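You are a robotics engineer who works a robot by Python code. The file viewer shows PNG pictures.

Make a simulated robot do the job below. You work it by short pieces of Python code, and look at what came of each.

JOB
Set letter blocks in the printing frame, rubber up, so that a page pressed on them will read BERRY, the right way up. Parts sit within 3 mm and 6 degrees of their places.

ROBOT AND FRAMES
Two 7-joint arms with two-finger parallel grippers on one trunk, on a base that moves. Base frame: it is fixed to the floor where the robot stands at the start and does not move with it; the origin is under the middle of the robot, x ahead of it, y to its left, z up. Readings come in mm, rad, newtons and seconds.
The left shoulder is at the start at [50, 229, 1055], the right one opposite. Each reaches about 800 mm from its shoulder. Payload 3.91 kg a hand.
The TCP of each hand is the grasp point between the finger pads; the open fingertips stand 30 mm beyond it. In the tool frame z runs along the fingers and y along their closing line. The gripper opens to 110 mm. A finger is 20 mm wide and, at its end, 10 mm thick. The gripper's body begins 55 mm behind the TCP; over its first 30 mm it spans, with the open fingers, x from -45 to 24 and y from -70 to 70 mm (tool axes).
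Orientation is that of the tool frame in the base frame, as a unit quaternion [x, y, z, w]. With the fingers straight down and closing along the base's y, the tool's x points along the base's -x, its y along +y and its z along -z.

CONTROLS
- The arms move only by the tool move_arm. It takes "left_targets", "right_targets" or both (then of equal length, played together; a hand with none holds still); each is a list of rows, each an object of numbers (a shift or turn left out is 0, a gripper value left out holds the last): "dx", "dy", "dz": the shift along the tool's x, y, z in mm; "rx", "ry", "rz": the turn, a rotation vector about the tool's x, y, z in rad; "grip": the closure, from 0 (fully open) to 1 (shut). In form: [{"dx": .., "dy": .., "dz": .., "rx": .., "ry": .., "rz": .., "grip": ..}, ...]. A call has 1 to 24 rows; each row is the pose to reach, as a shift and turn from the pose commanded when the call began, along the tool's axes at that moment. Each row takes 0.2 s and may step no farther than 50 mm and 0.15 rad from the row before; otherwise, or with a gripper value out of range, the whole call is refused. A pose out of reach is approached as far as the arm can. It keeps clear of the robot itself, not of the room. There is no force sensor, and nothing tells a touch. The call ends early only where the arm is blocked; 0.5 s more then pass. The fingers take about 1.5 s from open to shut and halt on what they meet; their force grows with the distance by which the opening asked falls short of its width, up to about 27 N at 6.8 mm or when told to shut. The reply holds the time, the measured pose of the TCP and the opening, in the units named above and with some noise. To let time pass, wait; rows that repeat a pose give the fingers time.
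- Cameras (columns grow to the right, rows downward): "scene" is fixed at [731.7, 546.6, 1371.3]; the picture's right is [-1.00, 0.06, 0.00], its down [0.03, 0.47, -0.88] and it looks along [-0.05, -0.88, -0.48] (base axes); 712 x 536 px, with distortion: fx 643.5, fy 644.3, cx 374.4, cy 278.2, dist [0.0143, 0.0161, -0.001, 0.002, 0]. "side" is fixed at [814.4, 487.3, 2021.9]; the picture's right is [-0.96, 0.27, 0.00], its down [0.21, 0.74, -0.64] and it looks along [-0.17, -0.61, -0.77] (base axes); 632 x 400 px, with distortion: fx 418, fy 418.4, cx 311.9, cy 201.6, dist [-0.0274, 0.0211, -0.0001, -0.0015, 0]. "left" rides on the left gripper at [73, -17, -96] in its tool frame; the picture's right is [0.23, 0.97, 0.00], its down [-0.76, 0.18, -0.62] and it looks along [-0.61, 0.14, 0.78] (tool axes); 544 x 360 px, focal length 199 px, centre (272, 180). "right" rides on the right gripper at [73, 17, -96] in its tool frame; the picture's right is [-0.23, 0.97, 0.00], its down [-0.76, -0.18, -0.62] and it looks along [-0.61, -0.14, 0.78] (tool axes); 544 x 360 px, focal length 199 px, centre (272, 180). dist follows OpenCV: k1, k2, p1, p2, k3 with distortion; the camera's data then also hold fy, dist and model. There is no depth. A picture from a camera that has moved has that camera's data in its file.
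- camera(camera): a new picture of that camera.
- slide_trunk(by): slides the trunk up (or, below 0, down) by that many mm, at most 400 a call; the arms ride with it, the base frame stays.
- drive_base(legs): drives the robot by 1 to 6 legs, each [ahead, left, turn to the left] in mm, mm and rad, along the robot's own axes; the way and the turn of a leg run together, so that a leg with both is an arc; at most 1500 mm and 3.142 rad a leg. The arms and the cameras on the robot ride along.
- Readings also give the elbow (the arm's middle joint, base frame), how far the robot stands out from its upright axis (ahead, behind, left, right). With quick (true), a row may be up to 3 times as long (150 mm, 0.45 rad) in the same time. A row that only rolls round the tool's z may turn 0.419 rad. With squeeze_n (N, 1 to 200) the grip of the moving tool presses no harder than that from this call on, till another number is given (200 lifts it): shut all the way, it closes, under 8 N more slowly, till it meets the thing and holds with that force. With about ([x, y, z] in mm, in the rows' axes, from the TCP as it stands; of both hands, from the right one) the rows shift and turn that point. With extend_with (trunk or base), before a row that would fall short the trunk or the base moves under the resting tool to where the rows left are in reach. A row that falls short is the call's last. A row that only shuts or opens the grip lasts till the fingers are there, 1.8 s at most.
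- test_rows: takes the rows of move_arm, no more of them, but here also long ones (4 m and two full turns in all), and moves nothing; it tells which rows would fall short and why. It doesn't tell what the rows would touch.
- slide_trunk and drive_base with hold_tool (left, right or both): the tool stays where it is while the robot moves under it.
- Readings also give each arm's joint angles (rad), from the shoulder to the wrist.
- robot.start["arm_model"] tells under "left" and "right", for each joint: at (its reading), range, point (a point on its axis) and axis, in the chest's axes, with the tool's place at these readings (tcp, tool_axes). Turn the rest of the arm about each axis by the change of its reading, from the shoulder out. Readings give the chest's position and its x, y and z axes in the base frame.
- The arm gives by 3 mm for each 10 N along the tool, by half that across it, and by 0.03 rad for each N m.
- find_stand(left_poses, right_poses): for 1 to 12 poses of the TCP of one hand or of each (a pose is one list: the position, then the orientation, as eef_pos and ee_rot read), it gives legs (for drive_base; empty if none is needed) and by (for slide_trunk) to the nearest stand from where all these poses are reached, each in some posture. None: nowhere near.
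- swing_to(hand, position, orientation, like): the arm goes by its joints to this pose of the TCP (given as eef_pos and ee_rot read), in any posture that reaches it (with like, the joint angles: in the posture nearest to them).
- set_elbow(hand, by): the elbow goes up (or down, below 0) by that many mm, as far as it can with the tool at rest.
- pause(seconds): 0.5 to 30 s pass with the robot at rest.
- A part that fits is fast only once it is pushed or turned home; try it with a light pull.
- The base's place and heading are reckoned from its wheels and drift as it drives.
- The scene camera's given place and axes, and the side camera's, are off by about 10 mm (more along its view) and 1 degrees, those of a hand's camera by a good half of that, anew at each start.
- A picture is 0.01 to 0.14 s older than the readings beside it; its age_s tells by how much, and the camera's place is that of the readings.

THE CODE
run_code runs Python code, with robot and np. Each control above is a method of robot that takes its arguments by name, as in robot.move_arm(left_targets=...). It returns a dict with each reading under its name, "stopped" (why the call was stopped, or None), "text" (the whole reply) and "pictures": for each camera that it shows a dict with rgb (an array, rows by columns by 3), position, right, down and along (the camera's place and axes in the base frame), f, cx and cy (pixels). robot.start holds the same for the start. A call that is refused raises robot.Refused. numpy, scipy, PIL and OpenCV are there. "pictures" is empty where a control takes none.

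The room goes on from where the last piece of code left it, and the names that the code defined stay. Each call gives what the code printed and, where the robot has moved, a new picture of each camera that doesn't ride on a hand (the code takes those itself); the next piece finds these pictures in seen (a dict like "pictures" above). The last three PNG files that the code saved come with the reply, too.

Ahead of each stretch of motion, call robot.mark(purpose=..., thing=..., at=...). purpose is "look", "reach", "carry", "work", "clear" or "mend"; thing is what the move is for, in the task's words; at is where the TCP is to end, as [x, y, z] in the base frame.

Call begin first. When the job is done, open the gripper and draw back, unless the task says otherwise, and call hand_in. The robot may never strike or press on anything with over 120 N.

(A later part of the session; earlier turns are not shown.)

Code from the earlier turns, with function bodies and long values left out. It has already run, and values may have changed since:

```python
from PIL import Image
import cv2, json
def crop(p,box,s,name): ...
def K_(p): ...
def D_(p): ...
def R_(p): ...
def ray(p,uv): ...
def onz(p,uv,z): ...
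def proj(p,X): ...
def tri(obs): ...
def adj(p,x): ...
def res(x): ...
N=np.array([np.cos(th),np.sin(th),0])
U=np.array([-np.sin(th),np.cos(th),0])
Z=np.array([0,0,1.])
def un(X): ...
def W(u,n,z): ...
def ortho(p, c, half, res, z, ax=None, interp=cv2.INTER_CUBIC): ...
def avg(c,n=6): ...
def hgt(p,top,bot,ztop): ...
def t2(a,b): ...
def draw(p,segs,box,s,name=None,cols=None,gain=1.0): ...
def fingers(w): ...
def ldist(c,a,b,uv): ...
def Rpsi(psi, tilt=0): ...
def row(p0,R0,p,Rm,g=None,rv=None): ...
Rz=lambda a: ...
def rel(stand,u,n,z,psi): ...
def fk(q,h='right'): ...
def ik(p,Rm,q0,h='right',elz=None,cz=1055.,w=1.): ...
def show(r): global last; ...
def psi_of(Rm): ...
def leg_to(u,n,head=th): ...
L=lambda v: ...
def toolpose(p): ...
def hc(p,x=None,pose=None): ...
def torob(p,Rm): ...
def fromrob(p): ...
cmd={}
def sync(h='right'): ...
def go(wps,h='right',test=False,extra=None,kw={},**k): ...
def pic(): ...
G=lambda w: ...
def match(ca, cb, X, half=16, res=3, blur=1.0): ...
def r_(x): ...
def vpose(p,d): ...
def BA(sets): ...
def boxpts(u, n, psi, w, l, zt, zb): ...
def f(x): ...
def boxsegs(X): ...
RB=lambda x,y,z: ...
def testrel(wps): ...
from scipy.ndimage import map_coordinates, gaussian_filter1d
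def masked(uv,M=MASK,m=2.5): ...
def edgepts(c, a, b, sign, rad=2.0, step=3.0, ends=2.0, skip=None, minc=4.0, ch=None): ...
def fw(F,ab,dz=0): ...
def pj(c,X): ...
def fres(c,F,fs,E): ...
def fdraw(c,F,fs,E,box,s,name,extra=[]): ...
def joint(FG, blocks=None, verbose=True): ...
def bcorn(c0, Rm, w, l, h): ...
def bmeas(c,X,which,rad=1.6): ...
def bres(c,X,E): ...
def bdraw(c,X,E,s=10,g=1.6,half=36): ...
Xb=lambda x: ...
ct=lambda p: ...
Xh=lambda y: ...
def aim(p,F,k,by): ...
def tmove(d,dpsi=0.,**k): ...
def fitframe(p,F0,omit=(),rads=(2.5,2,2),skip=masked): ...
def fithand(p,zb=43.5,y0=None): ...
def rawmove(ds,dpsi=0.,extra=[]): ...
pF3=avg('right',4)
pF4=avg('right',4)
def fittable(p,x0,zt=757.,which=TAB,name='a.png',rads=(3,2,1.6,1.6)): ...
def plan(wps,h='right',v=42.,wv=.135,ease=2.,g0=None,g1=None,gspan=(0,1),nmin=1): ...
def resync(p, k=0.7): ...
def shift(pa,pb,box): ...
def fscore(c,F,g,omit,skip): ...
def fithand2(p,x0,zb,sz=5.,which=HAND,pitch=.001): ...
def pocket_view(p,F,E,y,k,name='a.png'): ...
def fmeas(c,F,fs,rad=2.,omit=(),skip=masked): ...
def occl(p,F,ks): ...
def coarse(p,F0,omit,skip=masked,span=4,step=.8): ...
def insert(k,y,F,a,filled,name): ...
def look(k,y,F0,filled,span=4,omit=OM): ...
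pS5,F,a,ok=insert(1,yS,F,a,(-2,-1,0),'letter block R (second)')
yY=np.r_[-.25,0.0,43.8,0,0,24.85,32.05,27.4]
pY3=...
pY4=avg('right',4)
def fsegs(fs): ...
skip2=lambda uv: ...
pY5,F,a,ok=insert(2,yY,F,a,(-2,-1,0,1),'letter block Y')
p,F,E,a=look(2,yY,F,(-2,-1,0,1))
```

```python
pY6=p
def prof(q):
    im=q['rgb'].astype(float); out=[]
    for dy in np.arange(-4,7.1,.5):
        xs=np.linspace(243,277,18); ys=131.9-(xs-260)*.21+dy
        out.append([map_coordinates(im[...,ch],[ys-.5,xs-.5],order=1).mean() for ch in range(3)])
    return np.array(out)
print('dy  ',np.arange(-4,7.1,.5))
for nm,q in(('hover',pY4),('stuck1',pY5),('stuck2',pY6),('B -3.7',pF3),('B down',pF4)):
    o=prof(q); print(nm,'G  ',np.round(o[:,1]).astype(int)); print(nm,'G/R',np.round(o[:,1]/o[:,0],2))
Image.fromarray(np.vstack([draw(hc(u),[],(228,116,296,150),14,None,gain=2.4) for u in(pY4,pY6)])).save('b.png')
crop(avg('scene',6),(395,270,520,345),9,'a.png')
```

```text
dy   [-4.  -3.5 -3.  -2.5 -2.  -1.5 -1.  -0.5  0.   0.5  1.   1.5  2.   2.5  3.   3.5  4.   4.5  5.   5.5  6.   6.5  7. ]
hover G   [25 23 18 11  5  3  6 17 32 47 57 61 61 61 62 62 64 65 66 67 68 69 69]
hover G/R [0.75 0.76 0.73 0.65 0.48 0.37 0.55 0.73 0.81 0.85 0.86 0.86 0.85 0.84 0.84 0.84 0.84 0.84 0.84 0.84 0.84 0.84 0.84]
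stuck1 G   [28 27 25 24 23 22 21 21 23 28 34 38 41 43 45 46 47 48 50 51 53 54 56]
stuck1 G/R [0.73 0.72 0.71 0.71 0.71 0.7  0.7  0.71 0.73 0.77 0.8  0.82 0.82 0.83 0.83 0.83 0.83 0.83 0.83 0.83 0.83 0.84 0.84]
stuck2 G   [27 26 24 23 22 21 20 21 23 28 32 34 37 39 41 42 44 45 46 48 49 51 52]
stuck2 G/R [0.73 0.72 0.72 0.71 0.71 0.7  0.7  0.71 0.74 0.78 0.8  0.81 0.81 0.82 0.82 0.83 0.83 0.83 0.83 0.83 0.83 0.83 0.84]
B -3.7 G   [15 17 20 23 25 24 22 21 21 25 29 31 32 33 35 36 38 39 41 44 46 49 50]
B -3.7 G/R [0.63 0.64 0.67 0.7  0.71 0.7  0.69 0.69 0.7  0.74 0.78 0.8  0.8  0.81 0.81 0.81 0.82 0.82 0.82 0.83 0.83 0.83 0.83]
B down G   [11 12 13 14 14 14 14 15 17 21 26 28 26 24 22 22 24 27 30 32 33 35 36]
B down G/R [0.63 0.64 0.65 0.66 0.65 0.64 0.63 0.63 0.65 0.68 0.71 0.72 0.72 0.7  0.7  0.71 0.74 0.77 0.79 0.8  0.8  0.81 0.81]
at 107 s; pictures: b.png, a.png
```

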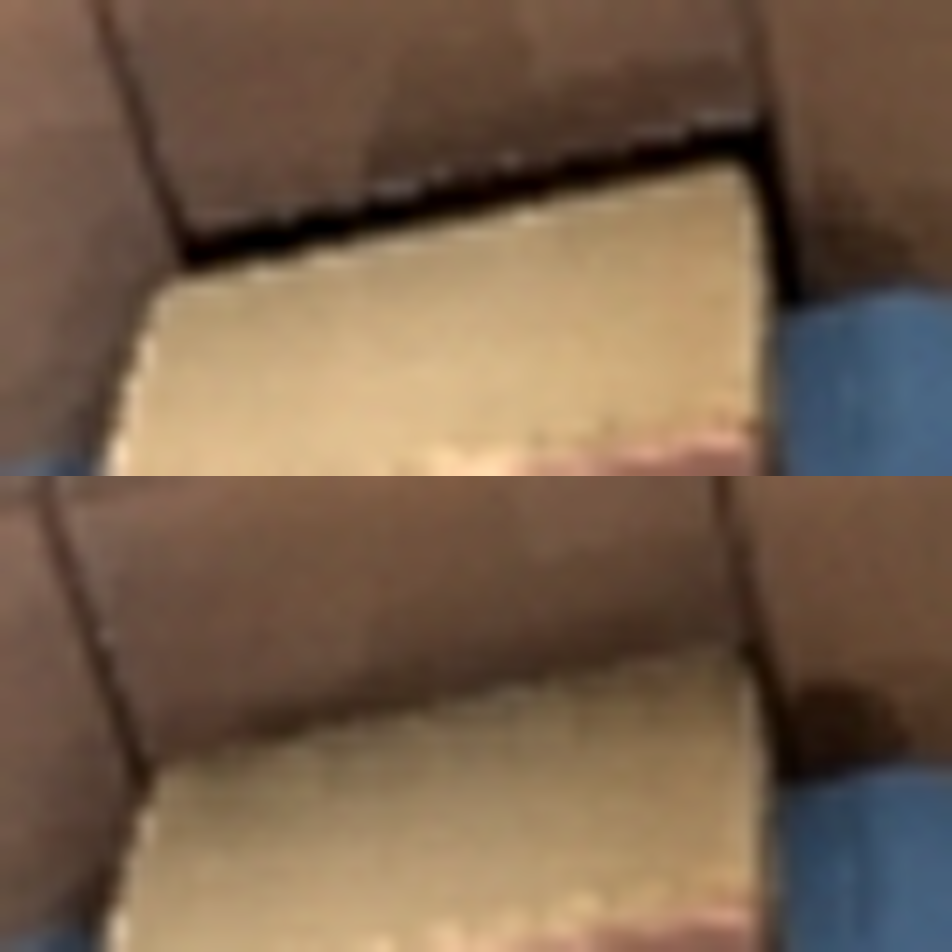

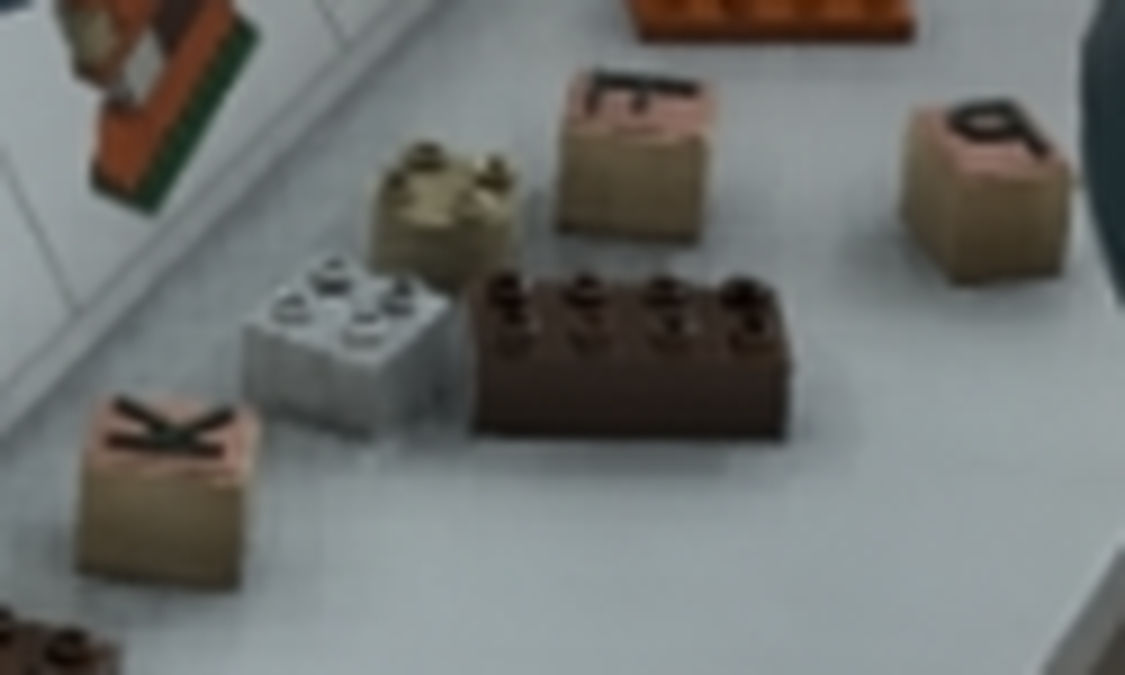

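```python
rawmove([(-.3,0,-4.5),(-1.3,-.1,-4.8),(-1.3,-.1,-2),(-1.3,-.1,1.)],extra=[{}])
p,F,E,a=look(2,yY,F,(-2,-1,0,1)); pocket_view(p,F,E,yY,2)
```

```text
t 107.7 stopped None
 R un [-628.2  618.5  813.6] psi 88.55 zaxis [ 0.001 -0.002 -1.   ] w 30.9 q [1.121, 1.56, -1.281, 1.655, 1.553, -1.412, 1.691] elbow [-637.  322. 1050.]
 base un [-94. 250.] head -0.566 chest z 1055.5 L [ 250.  595. 1097.]
tool [-629.346  617.87   812.041] 88.48 [ 0.001 -0.002 -1.   ]
frame [-688.749  616.232   -1.544  776.679] rms 0.12 59
aim (array([ 0.777,  0.045, -8.437]), np.float64(-0.02685686260684861)) score 0.42
at 108 s; pictures: scene, side, a.png
```

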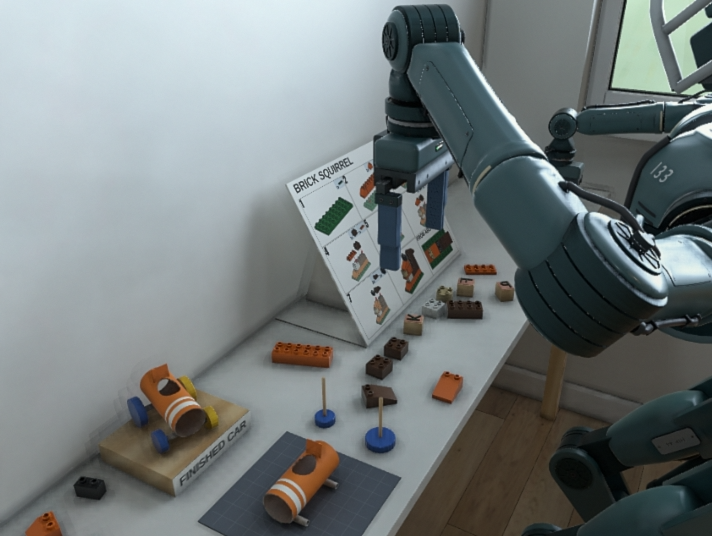

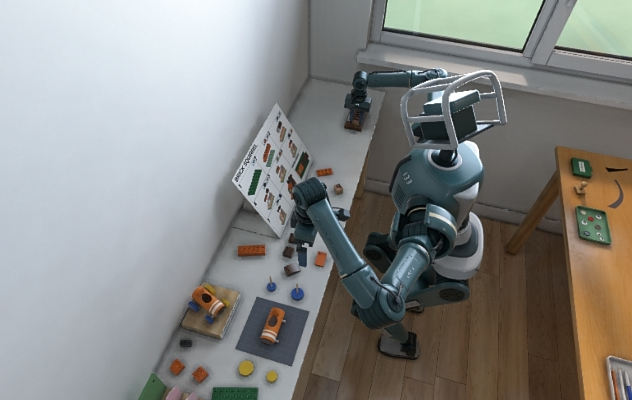

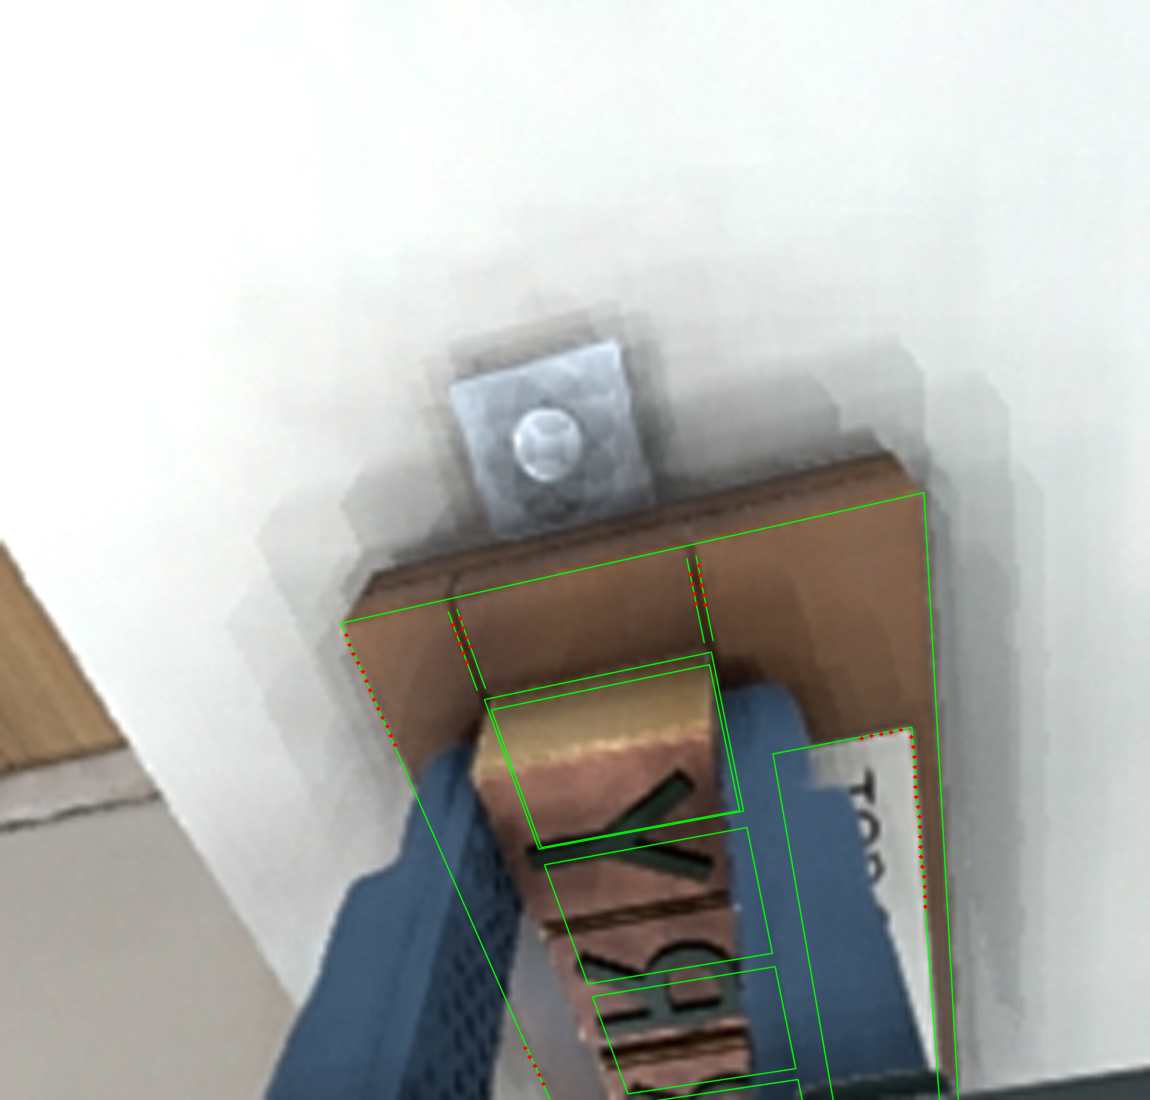

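```python
robot.mark(purpose='carry',thing='letter block Y',at=L(cmd['right']['p']-Z*4.5))
rawmove([(0,0,2.5),(0,0,4.5)],extra=[{}])
p,F,E,a=look(2,yY,F,(-2,-1,0,1)); pY7=p; print(un(cmd['right']['p']),shift(pY4,p,(242,158,282,176)))
Image.fromarray(np.hstack([draw(hc(u),[],(220,110,320,215),7,None,gain=2.2) for u in(p,pS5)])).save('b.png')
```

```text
t 108.3 stopped None
 R un [-629.4  619.1  810.1] psi 88.45 zaxis [ 0.002  0.001 -1.   ] w 30.9 q [1.114, 1.56, -1.285, 1.655, 1.552, -1.4, 1.691] elbow [-637.  322. 1050.]
 base un [-94. 250.] head -0.566 chest z 1055.7 L [ 251.  595. 1097.]
tool [-630.484  617.819  809.691] 88.41 [-0.002  0.001 -1.   ]
frame [-690.007  616.357   -1.472  777.122] rms 0.13 54
aim (array([  0.757,   0.035, -11.232]), np.float64(0.11637652018040967)) score 0.43
[-629.434  618.566  807.76 ] (0.125, 0.0, 0.99)
at 108 s; pictures: scene, side, b.png
```

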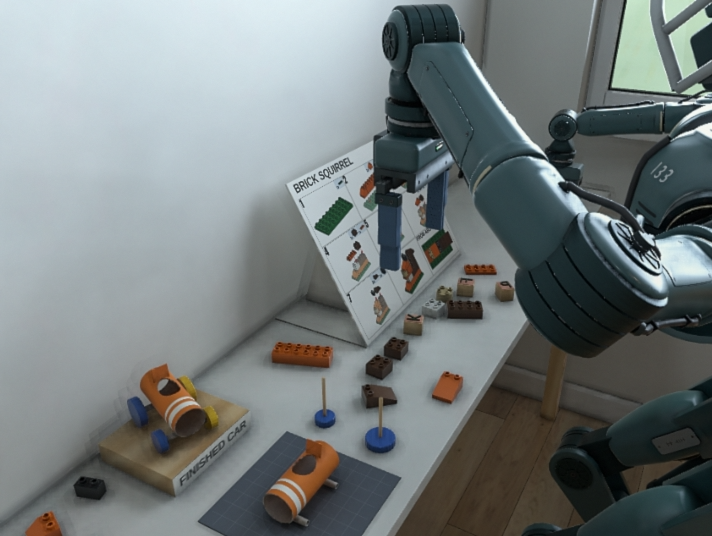

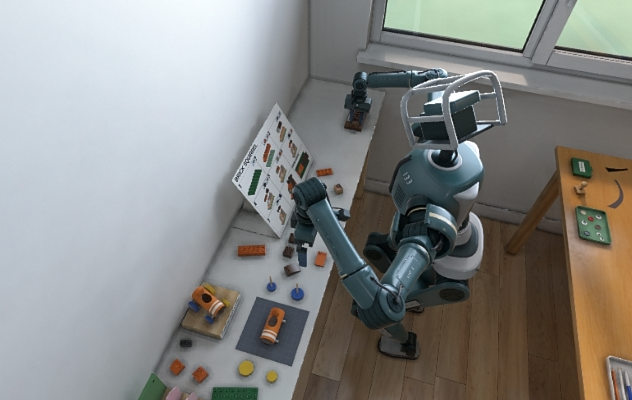

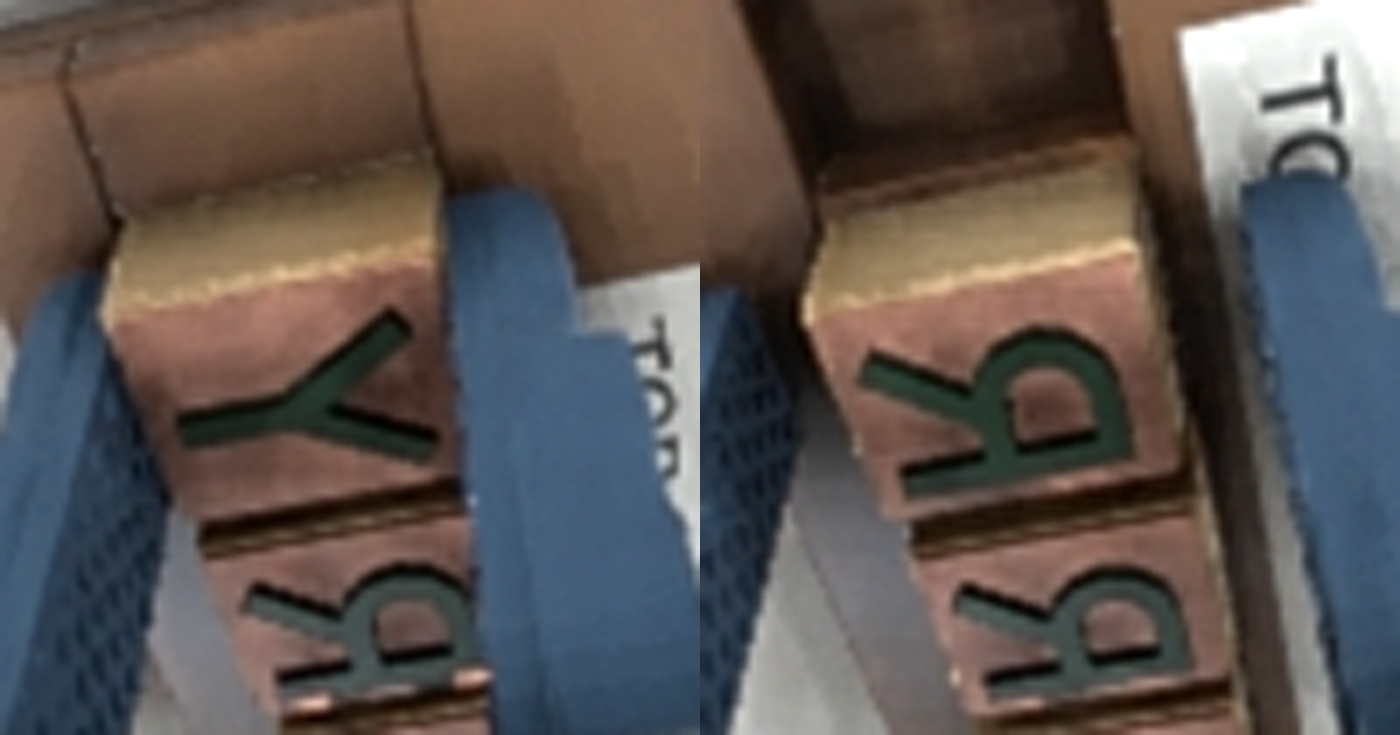

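```python
pe=W(-635,570,950); robot.mark(purpose='clear',thing='letter block Y',at=L(pe))
rawmove([(0,0,-1.5)],extra=[{'grip':G(50)}])
p0=cmd['right']['p']
r=go([(p0+Z*40,88.5),(pe,88.5)],v=35,g0=G(50),g1=0.,gspan=(.3,.9),extra=[{},{}])
pZ=avg('right',6); crop(pZ,(0,0,544,360),2,'c.png')
fill=(-2,-1,0,1,2); sk=lambda uv:uv[1]>200 or any(masked(uv,cv2.convexHull(pj(hc(pZ),bcorn(fw(F,(30*k,0),0),Rpsi(88.5),28,35,20)).astype(np.float32)),1.5) for k in fill)
F0,s_=coarse(pZ,F,fill,skip=sk); FZ,E=fitframe(pZ,F0,omit=fill,skip=sk)
c=hc(pZ); Rm=Rz(np.radians(FZ[2])); ax=(Rm@N,-Rm@U)
im=np.clip(ortho(c,fw(FZ,(0,7)),(100,48),5.5,FZ[3]+17.5,ax)*1.9,0,255).astype(np.uint8)
Image.fromarray(np.vstack([im,im[:,::-1]])).save('a.png')
im2=im.copy()
for k in fill:
    x0,x1=(100-30*k-13.5)*5.5,(100-30*k+13.5)*5.5; y0,y1=(48+7-16.5)*5.5,(48+7+16.5)*5.5
    cv2.rectangle(im2,(int(x0),int(y0)),(int(x1),int(y1)),(0,255,0),1)
Image.fromarray(im2).save('b.png')
```

```text
t 109.0 stopped None
 R un [-629.1  617.8  810.5] psi 88.45 zaxis [ 0.002  0.001 -1.   ] w 50.1 q [1.114, 1.564, -1.285, 1.656, 1.552, -1.4, 1.691] elbow [-639.  321. 1049.]
 base un [-94. 250.] head -0.566 chest z 1055.6 L [ 250.  595. 1097.]
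t 111.1 stopped None
 R un [-634.1  569.9  950.9] psi 88.45 zaxis [ 0.001 -0.002 -1.   ] w 110.2 q [1.272, 1.714, -1.042, 1.766, 1.66, -1.794, 1.67] elbow [-637.  277. 1072.]
 base un [-94. 250.] head -0.566 chest z 1055.6 L [ 250.  595. 1097.]
frame [-688.232  617.394   -1.369  775.393] rms 0.22 225
at 111 s; pictures: scene, side, c.png, a.png, b.png
```

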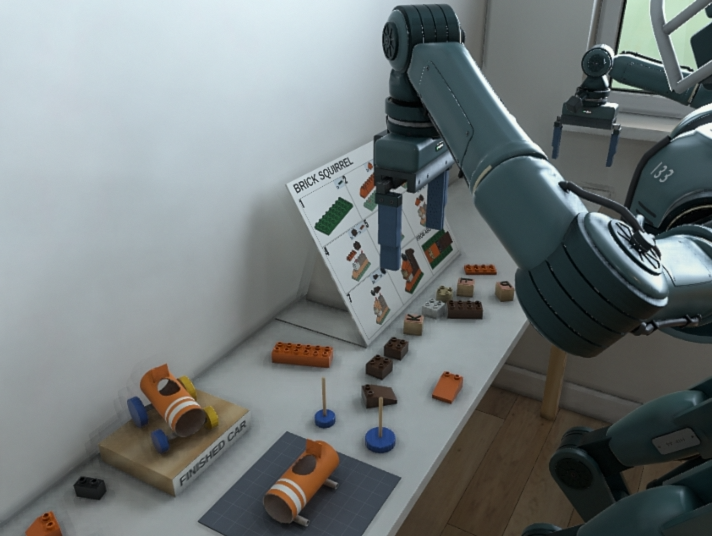

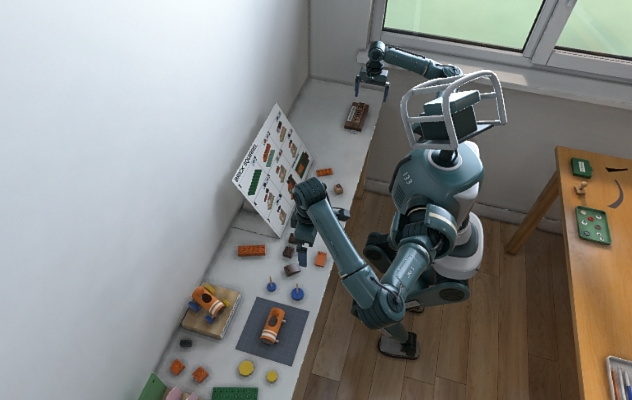

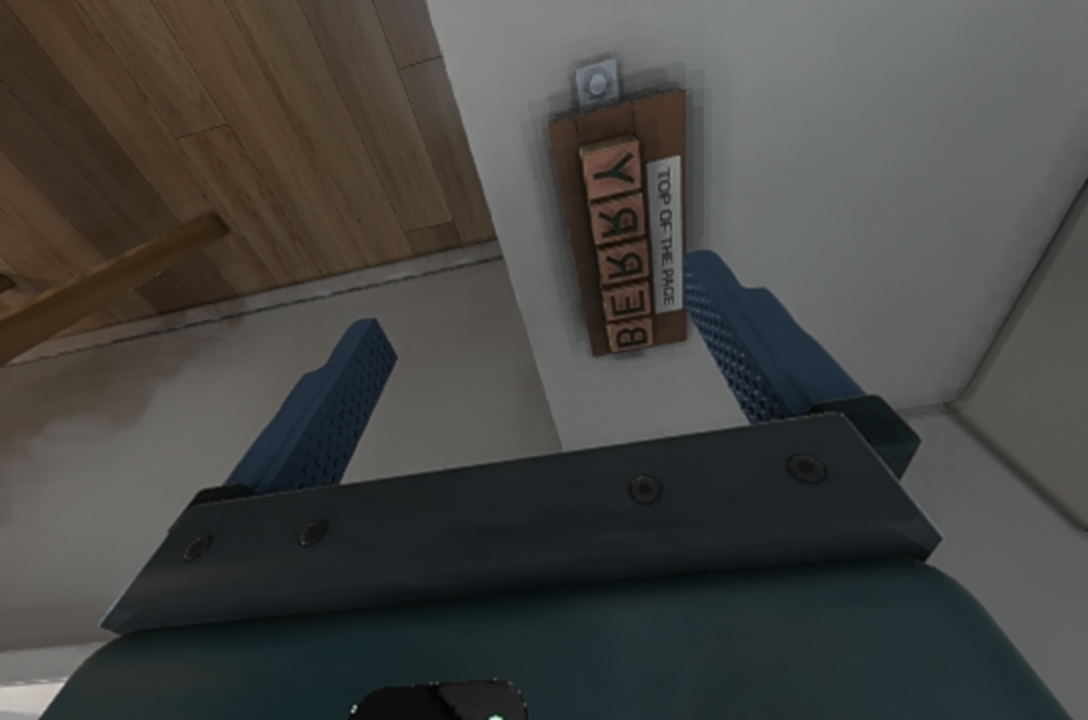

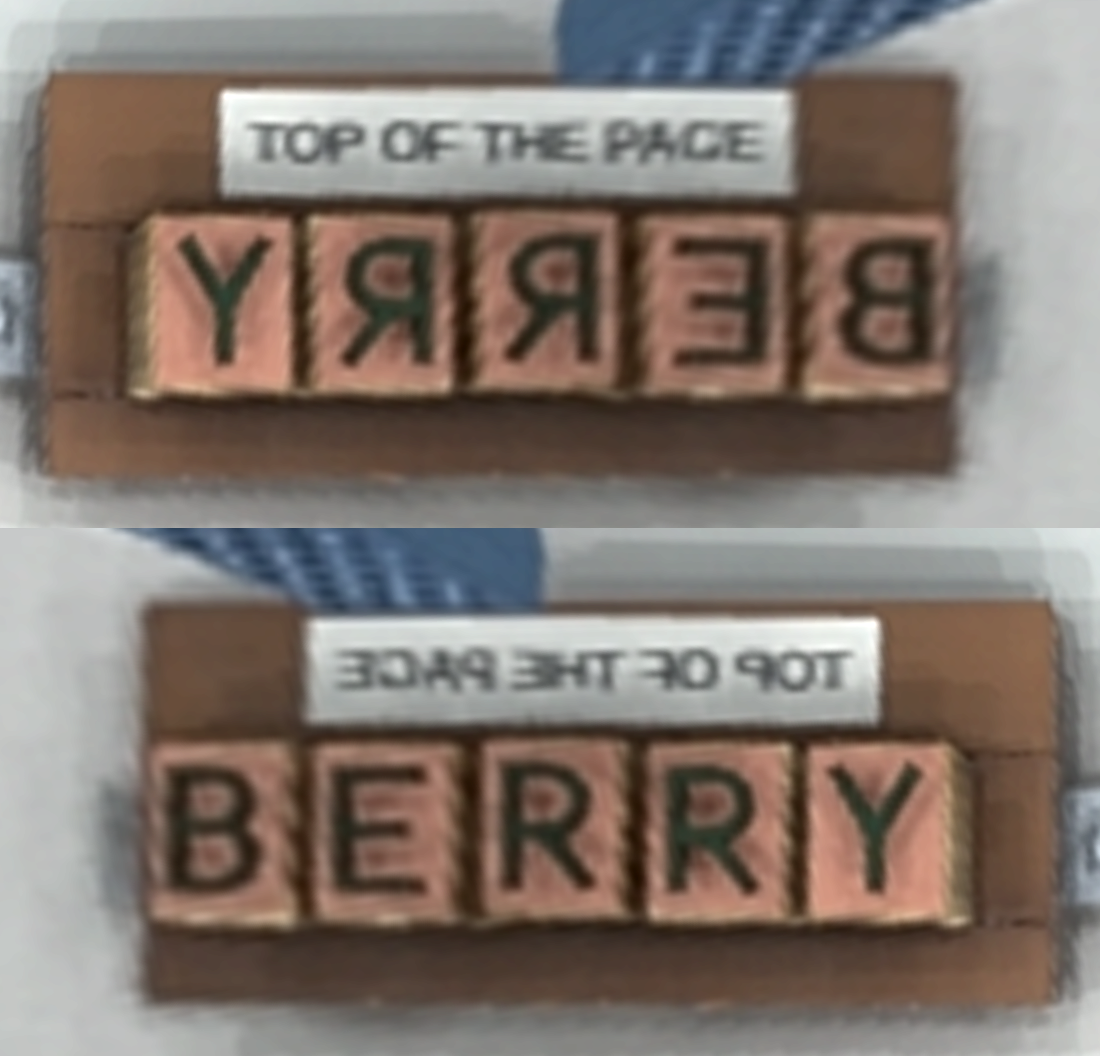

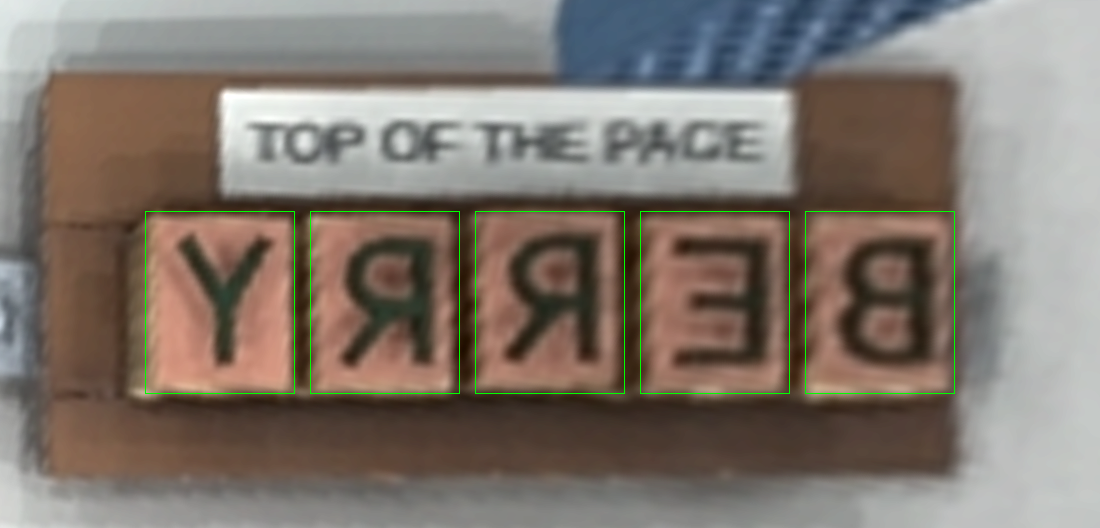

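```python
n=avg('scene',4); s0=robot.start['pictures']
a_=np.hstack([s0['scene']['rgb'][250:536,:530],n['rgb'][250:536,:530]])
Image.fromarray(a_).resize((1590,429),Image.LANCZOS).save('a.png')
for k,b in {'P':(494,278,516,303),'F':(455,275,476,298),'K':(402,312,426,337),'car':(128,365,222,452),'orange2x6':(270,340,336,369),'black':(72,475,108,501),'sticks':(312,376,398,455),'tube':(262,438,342,526),'slope':(430,371,465,404),'bricks':(360,335,410,410)}.items(): print(k,shift(s0['scene'],n,b))
```

```text
P (-0.375, 0.0, 0.95)
F (0.0, 0.0, 1.0)
K (0.0, 0.0, 1.0)
car (0.0, 0.0, 0.99)
orange2x6 (0.0, 0.0, 1.0)
black (0.0, 0.0, 1.0)
sticks (0.125, 0.0, 0.99)
tube (0.0, 0.0, 0.99)
slope (0.125, 0.125, 0.98)
bricks (0.0, 0.0, 1.0)
at 111 s; pictures: a.png
```

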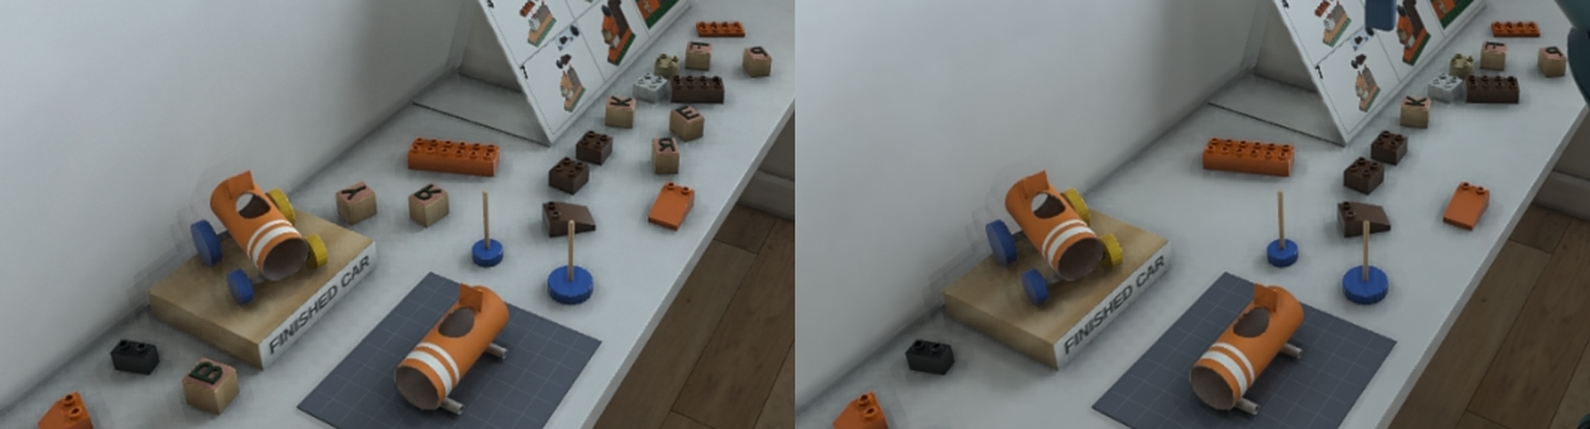

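Request:
hand_in()

```text
Handed in.
```

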